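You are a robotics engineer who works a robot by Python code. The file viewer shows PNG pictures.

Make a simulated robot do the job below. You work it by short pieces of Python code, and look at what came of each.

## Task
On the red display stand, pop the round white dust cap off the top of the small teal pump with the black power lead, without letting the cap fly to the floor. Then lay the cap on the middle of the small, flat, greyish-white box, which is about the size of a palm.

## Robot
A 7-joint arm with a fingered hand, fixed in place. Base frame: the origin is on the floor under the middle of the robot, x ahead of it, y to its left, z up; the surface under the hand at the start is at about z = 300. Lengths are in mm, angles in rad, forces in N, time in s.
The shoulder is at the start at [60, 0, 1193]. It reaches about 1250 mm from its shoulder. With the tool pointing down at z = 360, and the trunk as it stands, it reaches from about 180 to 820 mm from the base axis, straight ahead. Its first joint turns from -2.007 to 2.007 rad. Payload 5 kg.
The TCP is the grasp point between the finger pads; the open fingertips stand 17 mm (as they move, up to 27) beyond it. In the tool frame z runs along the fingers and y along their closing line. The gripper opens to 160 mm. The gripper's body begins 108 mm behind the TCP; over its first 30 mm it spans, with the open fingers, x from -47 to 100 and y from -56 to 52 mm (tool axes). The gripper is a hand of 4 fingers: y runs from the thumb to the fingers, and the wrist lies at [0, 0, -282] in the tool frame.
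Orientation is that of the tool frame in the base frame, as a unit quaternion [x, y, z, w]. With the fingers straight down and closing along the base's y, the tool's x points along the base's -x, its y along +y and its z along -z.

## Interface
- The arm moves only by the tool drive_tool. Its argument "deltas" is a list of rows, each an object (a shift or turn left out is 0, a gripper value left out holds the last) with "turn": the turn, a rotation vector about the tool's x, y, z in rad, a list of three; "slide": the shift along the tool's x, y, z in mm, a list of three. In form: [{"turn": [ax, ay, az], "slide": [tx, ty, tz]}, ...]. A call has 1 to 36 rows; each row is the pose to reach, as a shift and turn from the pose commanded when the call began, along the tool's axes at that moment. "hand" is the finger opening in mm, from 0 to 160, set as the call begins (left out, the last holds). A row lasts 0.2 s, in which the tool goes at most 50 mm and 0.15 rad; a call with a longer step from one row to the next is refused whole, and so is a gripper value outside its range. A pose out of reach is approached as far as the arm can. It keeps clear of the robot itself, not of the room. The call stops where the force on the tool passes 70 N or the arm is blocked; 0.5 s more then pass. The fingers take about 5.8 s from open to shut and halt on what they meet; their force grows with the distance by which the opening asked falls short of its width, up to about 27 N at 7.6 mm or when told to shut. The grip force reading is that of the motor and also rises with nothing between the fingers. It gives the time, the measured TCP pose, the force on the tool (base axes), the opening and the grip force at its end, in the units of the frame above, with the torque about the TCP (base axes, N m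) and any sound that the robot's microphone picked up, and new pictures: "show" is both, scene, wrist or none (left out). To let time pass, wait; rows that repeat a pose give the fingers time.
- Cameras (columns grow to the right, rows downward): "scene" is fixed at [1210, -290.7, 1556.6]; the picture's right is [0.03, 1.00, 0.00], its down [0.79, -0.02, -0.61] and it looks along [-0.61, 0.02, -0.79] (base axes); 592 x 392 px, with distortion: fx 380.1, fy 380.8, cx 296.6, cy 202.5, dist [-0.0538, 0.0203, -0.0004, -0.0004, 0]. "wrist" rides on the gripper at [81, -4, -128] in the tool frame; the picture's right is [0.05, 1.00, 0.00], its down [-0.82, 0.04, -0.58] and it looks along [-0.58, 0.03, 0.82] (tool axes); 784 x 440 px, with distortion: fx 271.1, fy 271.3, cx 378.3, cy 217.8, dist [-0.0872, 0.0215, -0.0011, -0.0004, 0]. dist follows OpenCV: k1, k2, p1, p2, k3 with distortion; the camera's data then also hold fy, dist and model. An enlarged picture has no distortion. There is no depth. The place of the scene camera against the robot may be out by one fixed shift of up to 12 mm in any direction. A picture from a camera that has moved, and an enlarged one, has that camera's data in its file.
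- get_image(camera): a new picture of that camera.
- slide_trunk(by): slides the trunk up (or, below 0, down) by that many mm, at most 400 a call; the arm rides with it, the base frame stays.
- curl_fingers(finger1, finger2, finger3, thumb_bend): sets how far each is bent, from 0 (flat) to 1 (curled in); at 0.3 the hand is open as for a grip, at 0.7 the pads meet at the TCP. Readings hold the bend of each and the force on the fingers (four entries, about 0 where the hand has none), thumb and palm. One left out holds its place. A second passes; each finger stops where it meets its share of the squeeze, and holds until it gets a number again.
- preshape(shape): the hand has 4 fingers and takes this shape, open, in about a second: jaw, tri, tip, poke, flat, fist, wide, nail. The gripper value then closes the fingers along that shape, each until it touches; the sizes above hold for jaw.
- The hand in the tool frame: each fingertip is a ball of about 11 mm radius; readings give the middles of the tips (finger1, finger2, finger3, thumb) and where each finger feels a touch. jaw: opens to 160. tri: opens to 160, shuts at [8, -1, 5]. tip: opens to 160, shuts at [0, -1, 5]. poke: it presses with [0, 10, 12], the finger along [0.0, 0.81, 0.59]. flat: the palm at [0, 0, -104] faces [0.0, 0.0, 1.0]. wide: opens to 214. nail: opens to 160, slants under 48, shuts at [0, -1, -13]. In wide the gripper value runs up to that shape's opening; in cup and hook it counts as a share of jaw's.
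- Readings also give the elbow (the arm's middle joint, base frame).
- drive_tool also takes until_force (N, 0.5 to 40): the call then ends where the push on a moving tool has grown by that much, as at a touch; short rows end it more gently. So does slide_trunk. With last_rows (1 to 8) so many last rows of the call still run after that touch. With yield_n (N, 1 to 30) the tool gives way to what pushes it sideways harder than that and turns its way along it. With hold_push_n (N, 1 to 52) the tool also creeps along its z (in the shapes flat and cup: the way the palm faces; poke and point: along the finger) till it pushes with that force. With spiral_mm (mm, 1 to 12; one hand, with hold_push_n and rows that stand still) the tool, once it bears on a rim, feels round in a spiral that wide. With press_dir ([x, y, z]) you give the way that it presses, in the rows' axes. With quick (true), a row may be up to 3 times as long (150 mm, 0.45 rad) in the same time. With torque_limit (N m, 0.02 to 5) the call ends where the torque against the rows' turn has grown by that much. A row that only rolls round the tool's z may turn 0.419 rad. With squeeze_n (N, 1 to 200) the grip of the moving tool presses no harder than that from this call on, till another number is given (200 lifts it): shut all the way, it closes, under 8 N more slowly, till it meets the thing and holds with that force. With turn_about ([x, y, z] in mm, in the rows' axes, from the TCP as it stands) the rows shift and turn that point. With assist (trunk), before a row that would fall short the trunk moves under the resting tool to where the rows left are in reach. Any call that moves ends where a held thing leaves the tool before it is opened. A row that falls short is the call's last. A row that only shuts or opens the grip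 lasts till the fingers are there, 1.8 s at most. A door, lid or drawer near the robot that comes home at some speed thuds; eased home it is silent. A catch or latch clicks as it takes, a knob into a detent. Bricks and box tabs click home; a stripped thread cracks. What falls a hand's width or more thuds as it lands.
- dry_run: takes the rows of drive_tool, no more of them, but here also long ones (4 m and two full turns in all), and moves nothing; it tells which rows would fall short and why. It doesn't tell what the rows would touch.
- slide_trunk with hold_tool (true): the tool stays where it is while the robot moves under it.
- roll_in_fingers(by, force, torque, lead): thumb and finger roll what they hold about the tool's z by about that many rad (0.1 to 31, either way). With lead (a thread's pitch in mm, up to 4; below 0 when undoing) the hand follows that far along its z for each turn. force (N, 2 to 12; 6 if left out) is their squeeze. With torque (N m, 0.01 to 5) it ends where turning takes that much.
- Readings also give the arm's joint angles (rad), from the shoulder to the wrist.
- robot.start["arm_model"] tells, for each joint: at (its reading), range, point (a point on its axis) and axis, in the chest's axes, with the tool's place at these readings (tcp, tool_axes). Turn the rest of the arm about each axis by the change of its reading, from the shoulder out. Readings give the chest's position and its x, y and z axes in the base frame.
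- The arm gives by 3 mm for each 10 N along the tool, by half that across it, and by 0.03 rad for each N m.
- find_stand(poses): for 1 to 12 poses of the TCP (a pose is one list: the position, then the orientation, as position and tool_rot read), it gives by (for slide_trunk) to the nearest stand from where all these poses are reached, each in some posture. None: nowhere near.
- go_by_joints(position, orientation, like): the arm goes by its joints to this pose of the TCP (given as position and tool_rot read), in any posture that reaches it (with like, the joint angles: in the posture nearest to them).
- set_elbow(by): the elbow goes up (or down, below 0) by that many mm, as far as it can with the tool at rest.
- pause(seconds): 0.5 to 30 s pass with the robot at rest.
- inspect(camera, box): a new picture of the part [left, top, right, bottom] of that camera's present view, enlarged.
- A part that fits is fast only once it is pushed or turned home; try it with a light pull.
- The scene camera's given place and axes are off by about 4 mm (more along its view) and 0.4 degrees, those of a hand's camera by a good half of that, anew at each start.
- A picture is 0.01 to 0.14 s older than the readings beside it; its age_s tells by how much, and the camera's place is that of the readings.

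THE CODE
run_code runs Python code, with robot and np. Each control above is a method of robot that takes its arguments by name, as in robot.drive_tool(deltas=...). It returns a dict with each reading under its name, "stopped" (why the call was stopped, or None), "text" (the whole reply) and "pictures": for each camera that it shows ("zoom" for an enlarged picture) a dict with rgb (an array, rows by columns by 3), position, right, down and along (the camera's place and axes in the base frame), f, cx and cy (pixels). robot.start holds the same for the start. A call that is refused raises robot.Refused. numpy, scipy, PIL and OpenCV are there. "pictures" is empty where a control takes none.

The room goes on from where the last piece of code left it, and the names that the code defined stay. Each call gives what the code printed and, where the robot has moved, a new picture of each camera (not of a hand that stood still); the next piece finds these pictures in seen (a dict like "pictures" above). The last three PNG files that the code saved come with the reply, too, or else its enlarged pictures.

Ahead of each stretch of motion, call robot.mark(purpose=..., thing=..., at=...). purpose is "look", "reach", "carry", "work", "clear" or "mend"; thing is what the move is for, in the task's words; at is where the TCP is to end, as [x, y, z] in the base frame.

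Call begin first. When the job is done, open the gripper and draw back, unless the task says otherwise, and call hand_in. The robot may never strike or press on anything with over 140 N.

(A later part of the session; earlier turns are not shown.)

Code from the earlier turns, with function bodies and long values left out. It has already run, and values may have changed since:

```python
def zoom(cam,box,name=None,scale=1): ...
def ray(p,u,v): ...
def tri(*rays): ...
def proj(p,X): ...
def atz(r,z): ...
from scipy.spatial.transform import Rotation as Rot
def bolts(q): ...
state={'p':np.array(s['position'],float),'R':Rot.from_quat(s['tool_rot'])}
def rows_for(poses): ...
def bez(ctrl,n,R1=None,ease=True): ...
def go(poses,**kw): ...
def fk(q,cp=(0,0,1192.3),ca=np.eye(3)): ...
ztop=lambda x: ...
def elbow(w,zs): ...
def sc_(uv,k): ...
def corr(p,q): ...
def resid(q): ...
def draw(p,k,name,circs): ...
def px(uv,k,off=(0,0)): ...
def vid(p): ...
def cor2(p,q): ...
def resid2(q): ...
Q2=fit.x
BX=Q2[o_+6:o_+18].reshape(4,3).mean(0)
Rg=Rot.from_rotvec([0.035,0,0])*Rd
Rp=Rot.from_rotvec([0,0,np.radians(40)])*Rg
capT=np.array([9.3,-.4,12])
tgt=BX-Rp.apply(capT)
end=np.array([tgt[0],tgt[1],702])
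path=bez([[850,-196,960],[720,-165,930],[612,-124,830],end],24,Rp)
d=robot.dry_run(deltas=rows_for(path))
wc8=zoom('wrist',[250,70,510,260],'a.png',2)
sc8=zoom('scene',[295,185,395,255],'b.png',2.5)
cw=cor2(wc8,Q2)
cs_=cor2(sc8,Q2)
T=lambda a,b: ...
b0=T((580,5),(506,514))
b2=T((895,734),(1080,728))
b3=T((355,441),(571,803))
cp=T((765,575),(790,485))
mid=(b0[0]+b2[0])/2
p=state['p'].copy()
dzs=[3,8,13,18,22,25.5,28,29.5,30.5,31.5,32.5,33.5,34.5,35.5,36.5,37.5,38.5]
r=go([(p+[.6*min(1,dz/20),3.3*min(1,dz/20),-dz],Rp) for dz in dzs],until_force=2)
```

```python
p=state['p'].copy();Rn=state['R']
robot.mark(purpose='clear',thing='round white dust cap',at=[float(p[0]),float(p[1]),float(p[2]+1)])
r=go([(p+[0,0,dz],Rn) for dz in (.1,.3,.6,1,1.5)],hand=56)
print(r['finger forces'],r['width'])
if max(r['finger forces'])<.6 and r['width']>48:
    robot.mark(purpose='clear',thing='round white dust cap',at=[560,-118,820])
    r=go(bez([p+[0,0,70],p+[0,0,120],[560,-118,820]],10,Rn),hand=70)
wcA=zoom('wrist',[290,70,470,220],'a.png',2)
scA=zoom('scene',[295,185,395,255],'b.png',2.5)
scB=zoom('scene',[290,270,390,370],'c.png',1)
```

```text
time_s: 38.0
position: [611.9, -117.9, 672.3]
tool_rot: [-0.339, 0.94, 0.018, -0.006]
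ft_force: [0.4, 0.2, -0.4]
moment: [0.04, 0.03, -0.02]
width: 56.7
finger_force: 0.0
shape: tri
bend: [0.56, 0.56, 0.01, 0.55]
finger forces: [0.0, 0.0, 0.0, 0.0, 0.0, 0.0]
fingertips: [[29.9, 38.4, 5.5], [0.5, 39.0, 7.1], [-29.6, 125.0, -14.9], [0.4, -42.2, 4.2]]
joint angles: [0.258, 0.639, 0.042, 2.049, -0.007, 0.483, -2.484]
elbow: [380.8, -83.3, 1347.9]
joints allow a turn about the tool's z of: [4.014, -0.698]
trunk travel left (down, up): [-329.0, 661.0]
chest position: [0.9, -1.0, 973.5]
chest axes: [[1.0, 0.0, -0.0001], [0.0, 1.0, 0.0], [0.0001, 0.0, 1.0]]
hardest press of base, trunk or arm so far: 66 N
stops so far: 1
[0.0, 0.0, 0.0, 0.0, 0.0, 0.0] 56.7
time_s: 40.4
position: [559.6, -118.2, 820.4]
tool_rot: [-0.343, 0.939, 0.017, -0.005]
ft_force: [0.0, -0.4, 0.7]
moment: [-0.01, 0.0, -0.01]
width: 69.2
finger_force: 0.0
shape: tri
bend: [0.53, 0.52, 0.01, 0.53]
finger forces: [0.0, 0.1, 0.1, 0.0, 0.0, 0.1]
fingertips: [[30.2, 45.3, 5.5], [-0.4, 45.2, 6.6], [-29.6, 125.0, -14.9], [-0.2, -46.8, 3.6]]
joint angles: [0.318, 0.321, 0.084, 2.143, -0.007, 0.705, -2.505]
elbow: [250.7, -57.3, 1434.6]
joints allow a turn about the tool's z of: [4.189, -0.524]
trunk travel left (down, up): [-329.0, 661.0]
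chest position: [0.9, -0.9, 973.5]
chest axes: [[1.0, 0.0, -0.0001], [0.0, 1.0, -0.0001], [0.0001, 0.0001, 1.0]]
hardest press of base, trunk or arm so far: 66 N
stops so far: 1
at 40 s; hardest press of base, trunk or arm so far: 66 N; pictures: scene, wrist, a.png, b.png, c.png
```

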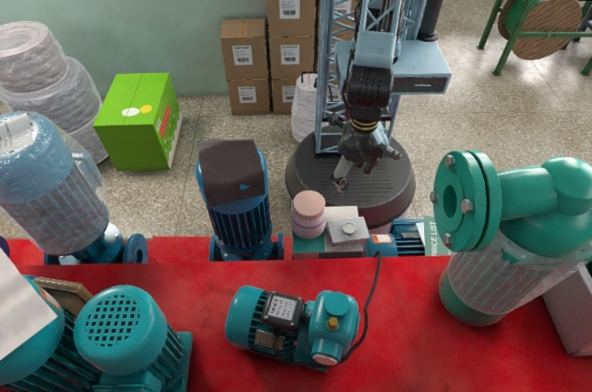

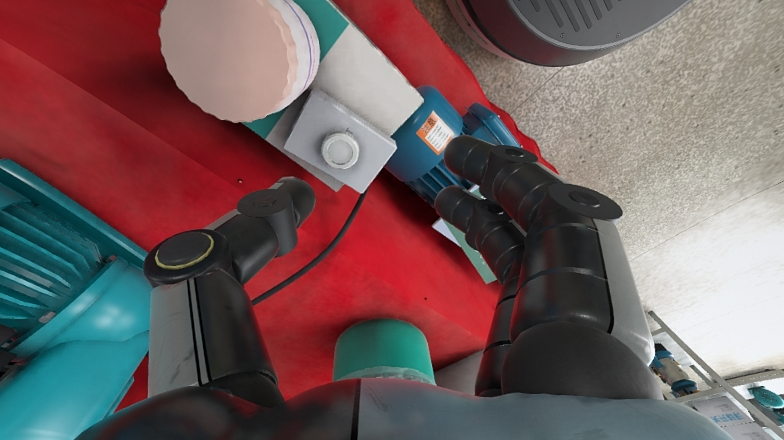

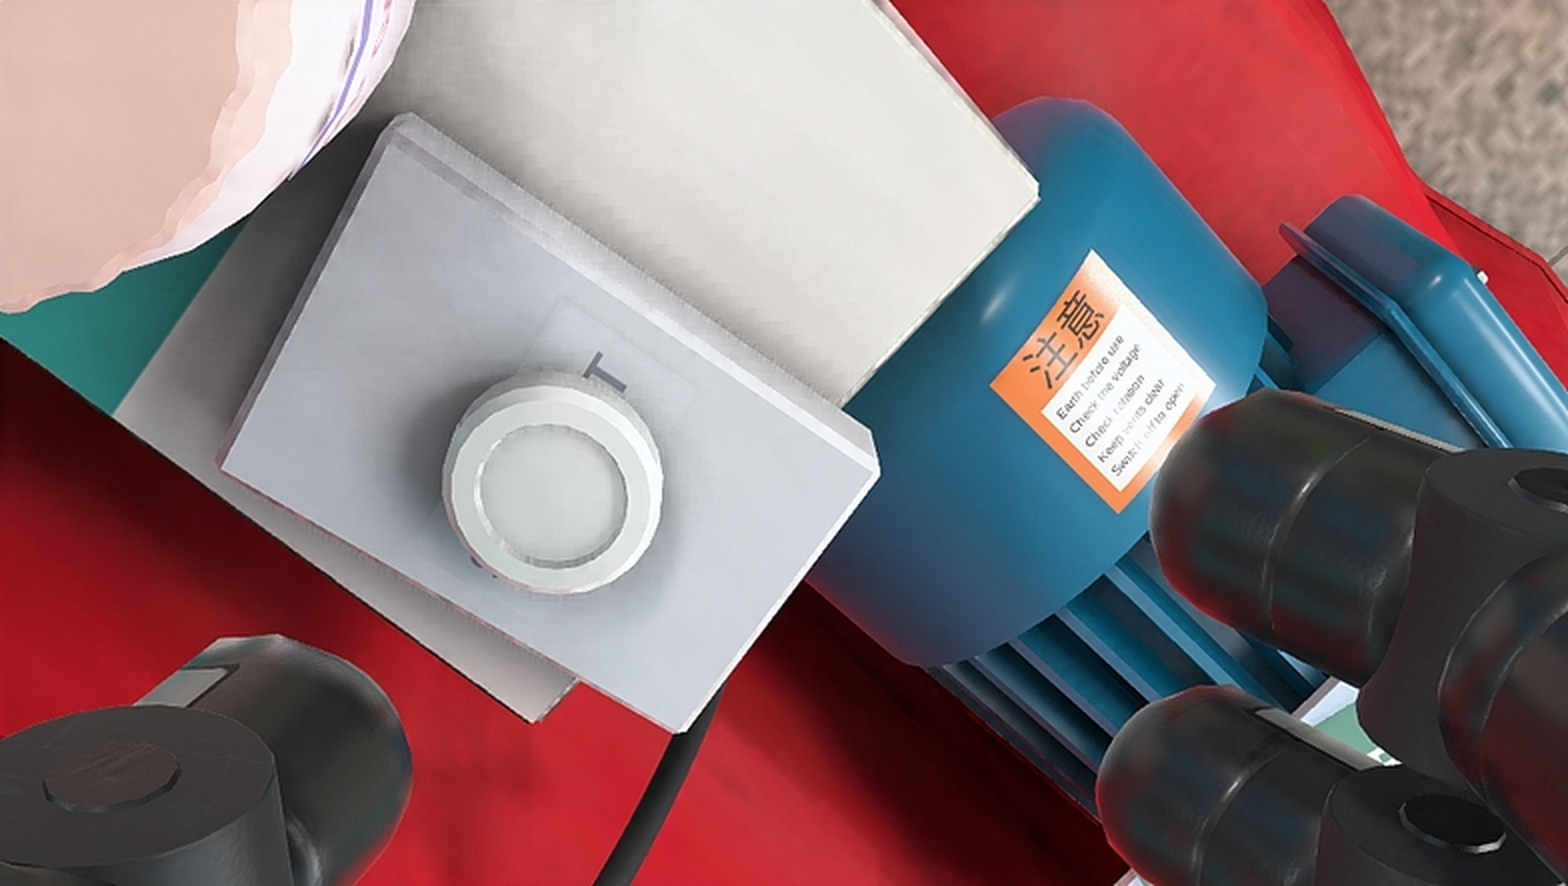

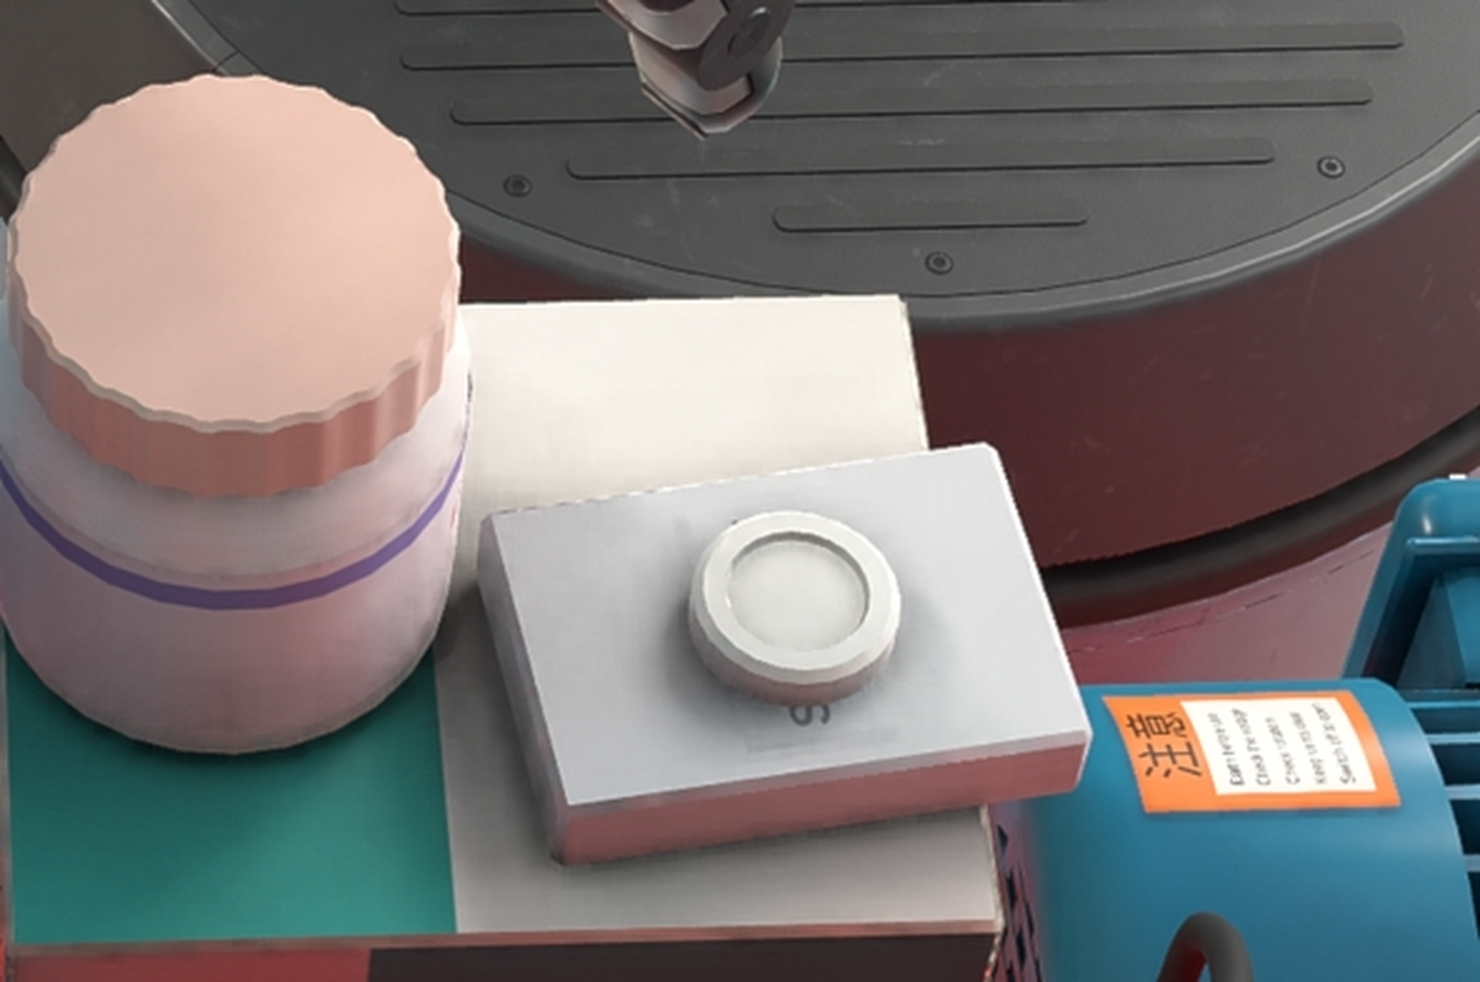

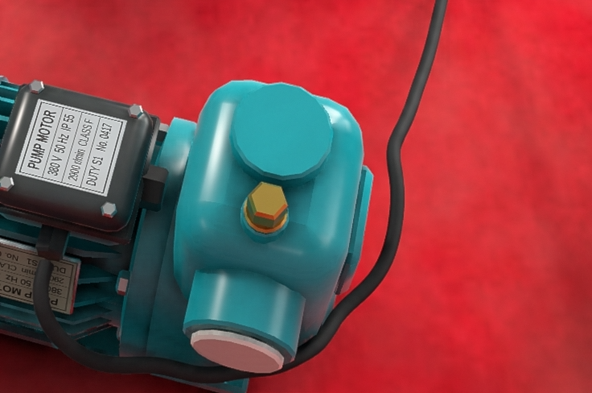

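```python
cw=cor2(wcA,Q2);cs_=cor2(scA,Q2)
cor=[T(a,b)[0] for a,b in [((392,147),(494,517)),((869,473),(986,447)),((677,729),(1080,728)),((229,470),(571,803))]]
cp=T((550,496),(797,592))[0];print(np.mean(cor,0),cp,cp-np.mean(cor,0))
```

```text
[ 605.29 -127.25  655.05] [ 605.49 -125.88  665.71] [ 0.19  1.37 10.66]
at 40 s; hardest press of base, trunk or arm so far: 66 N; pictures: none, as the robot has not moved
```

Request:
hand_in()

```text
Handed in.
```

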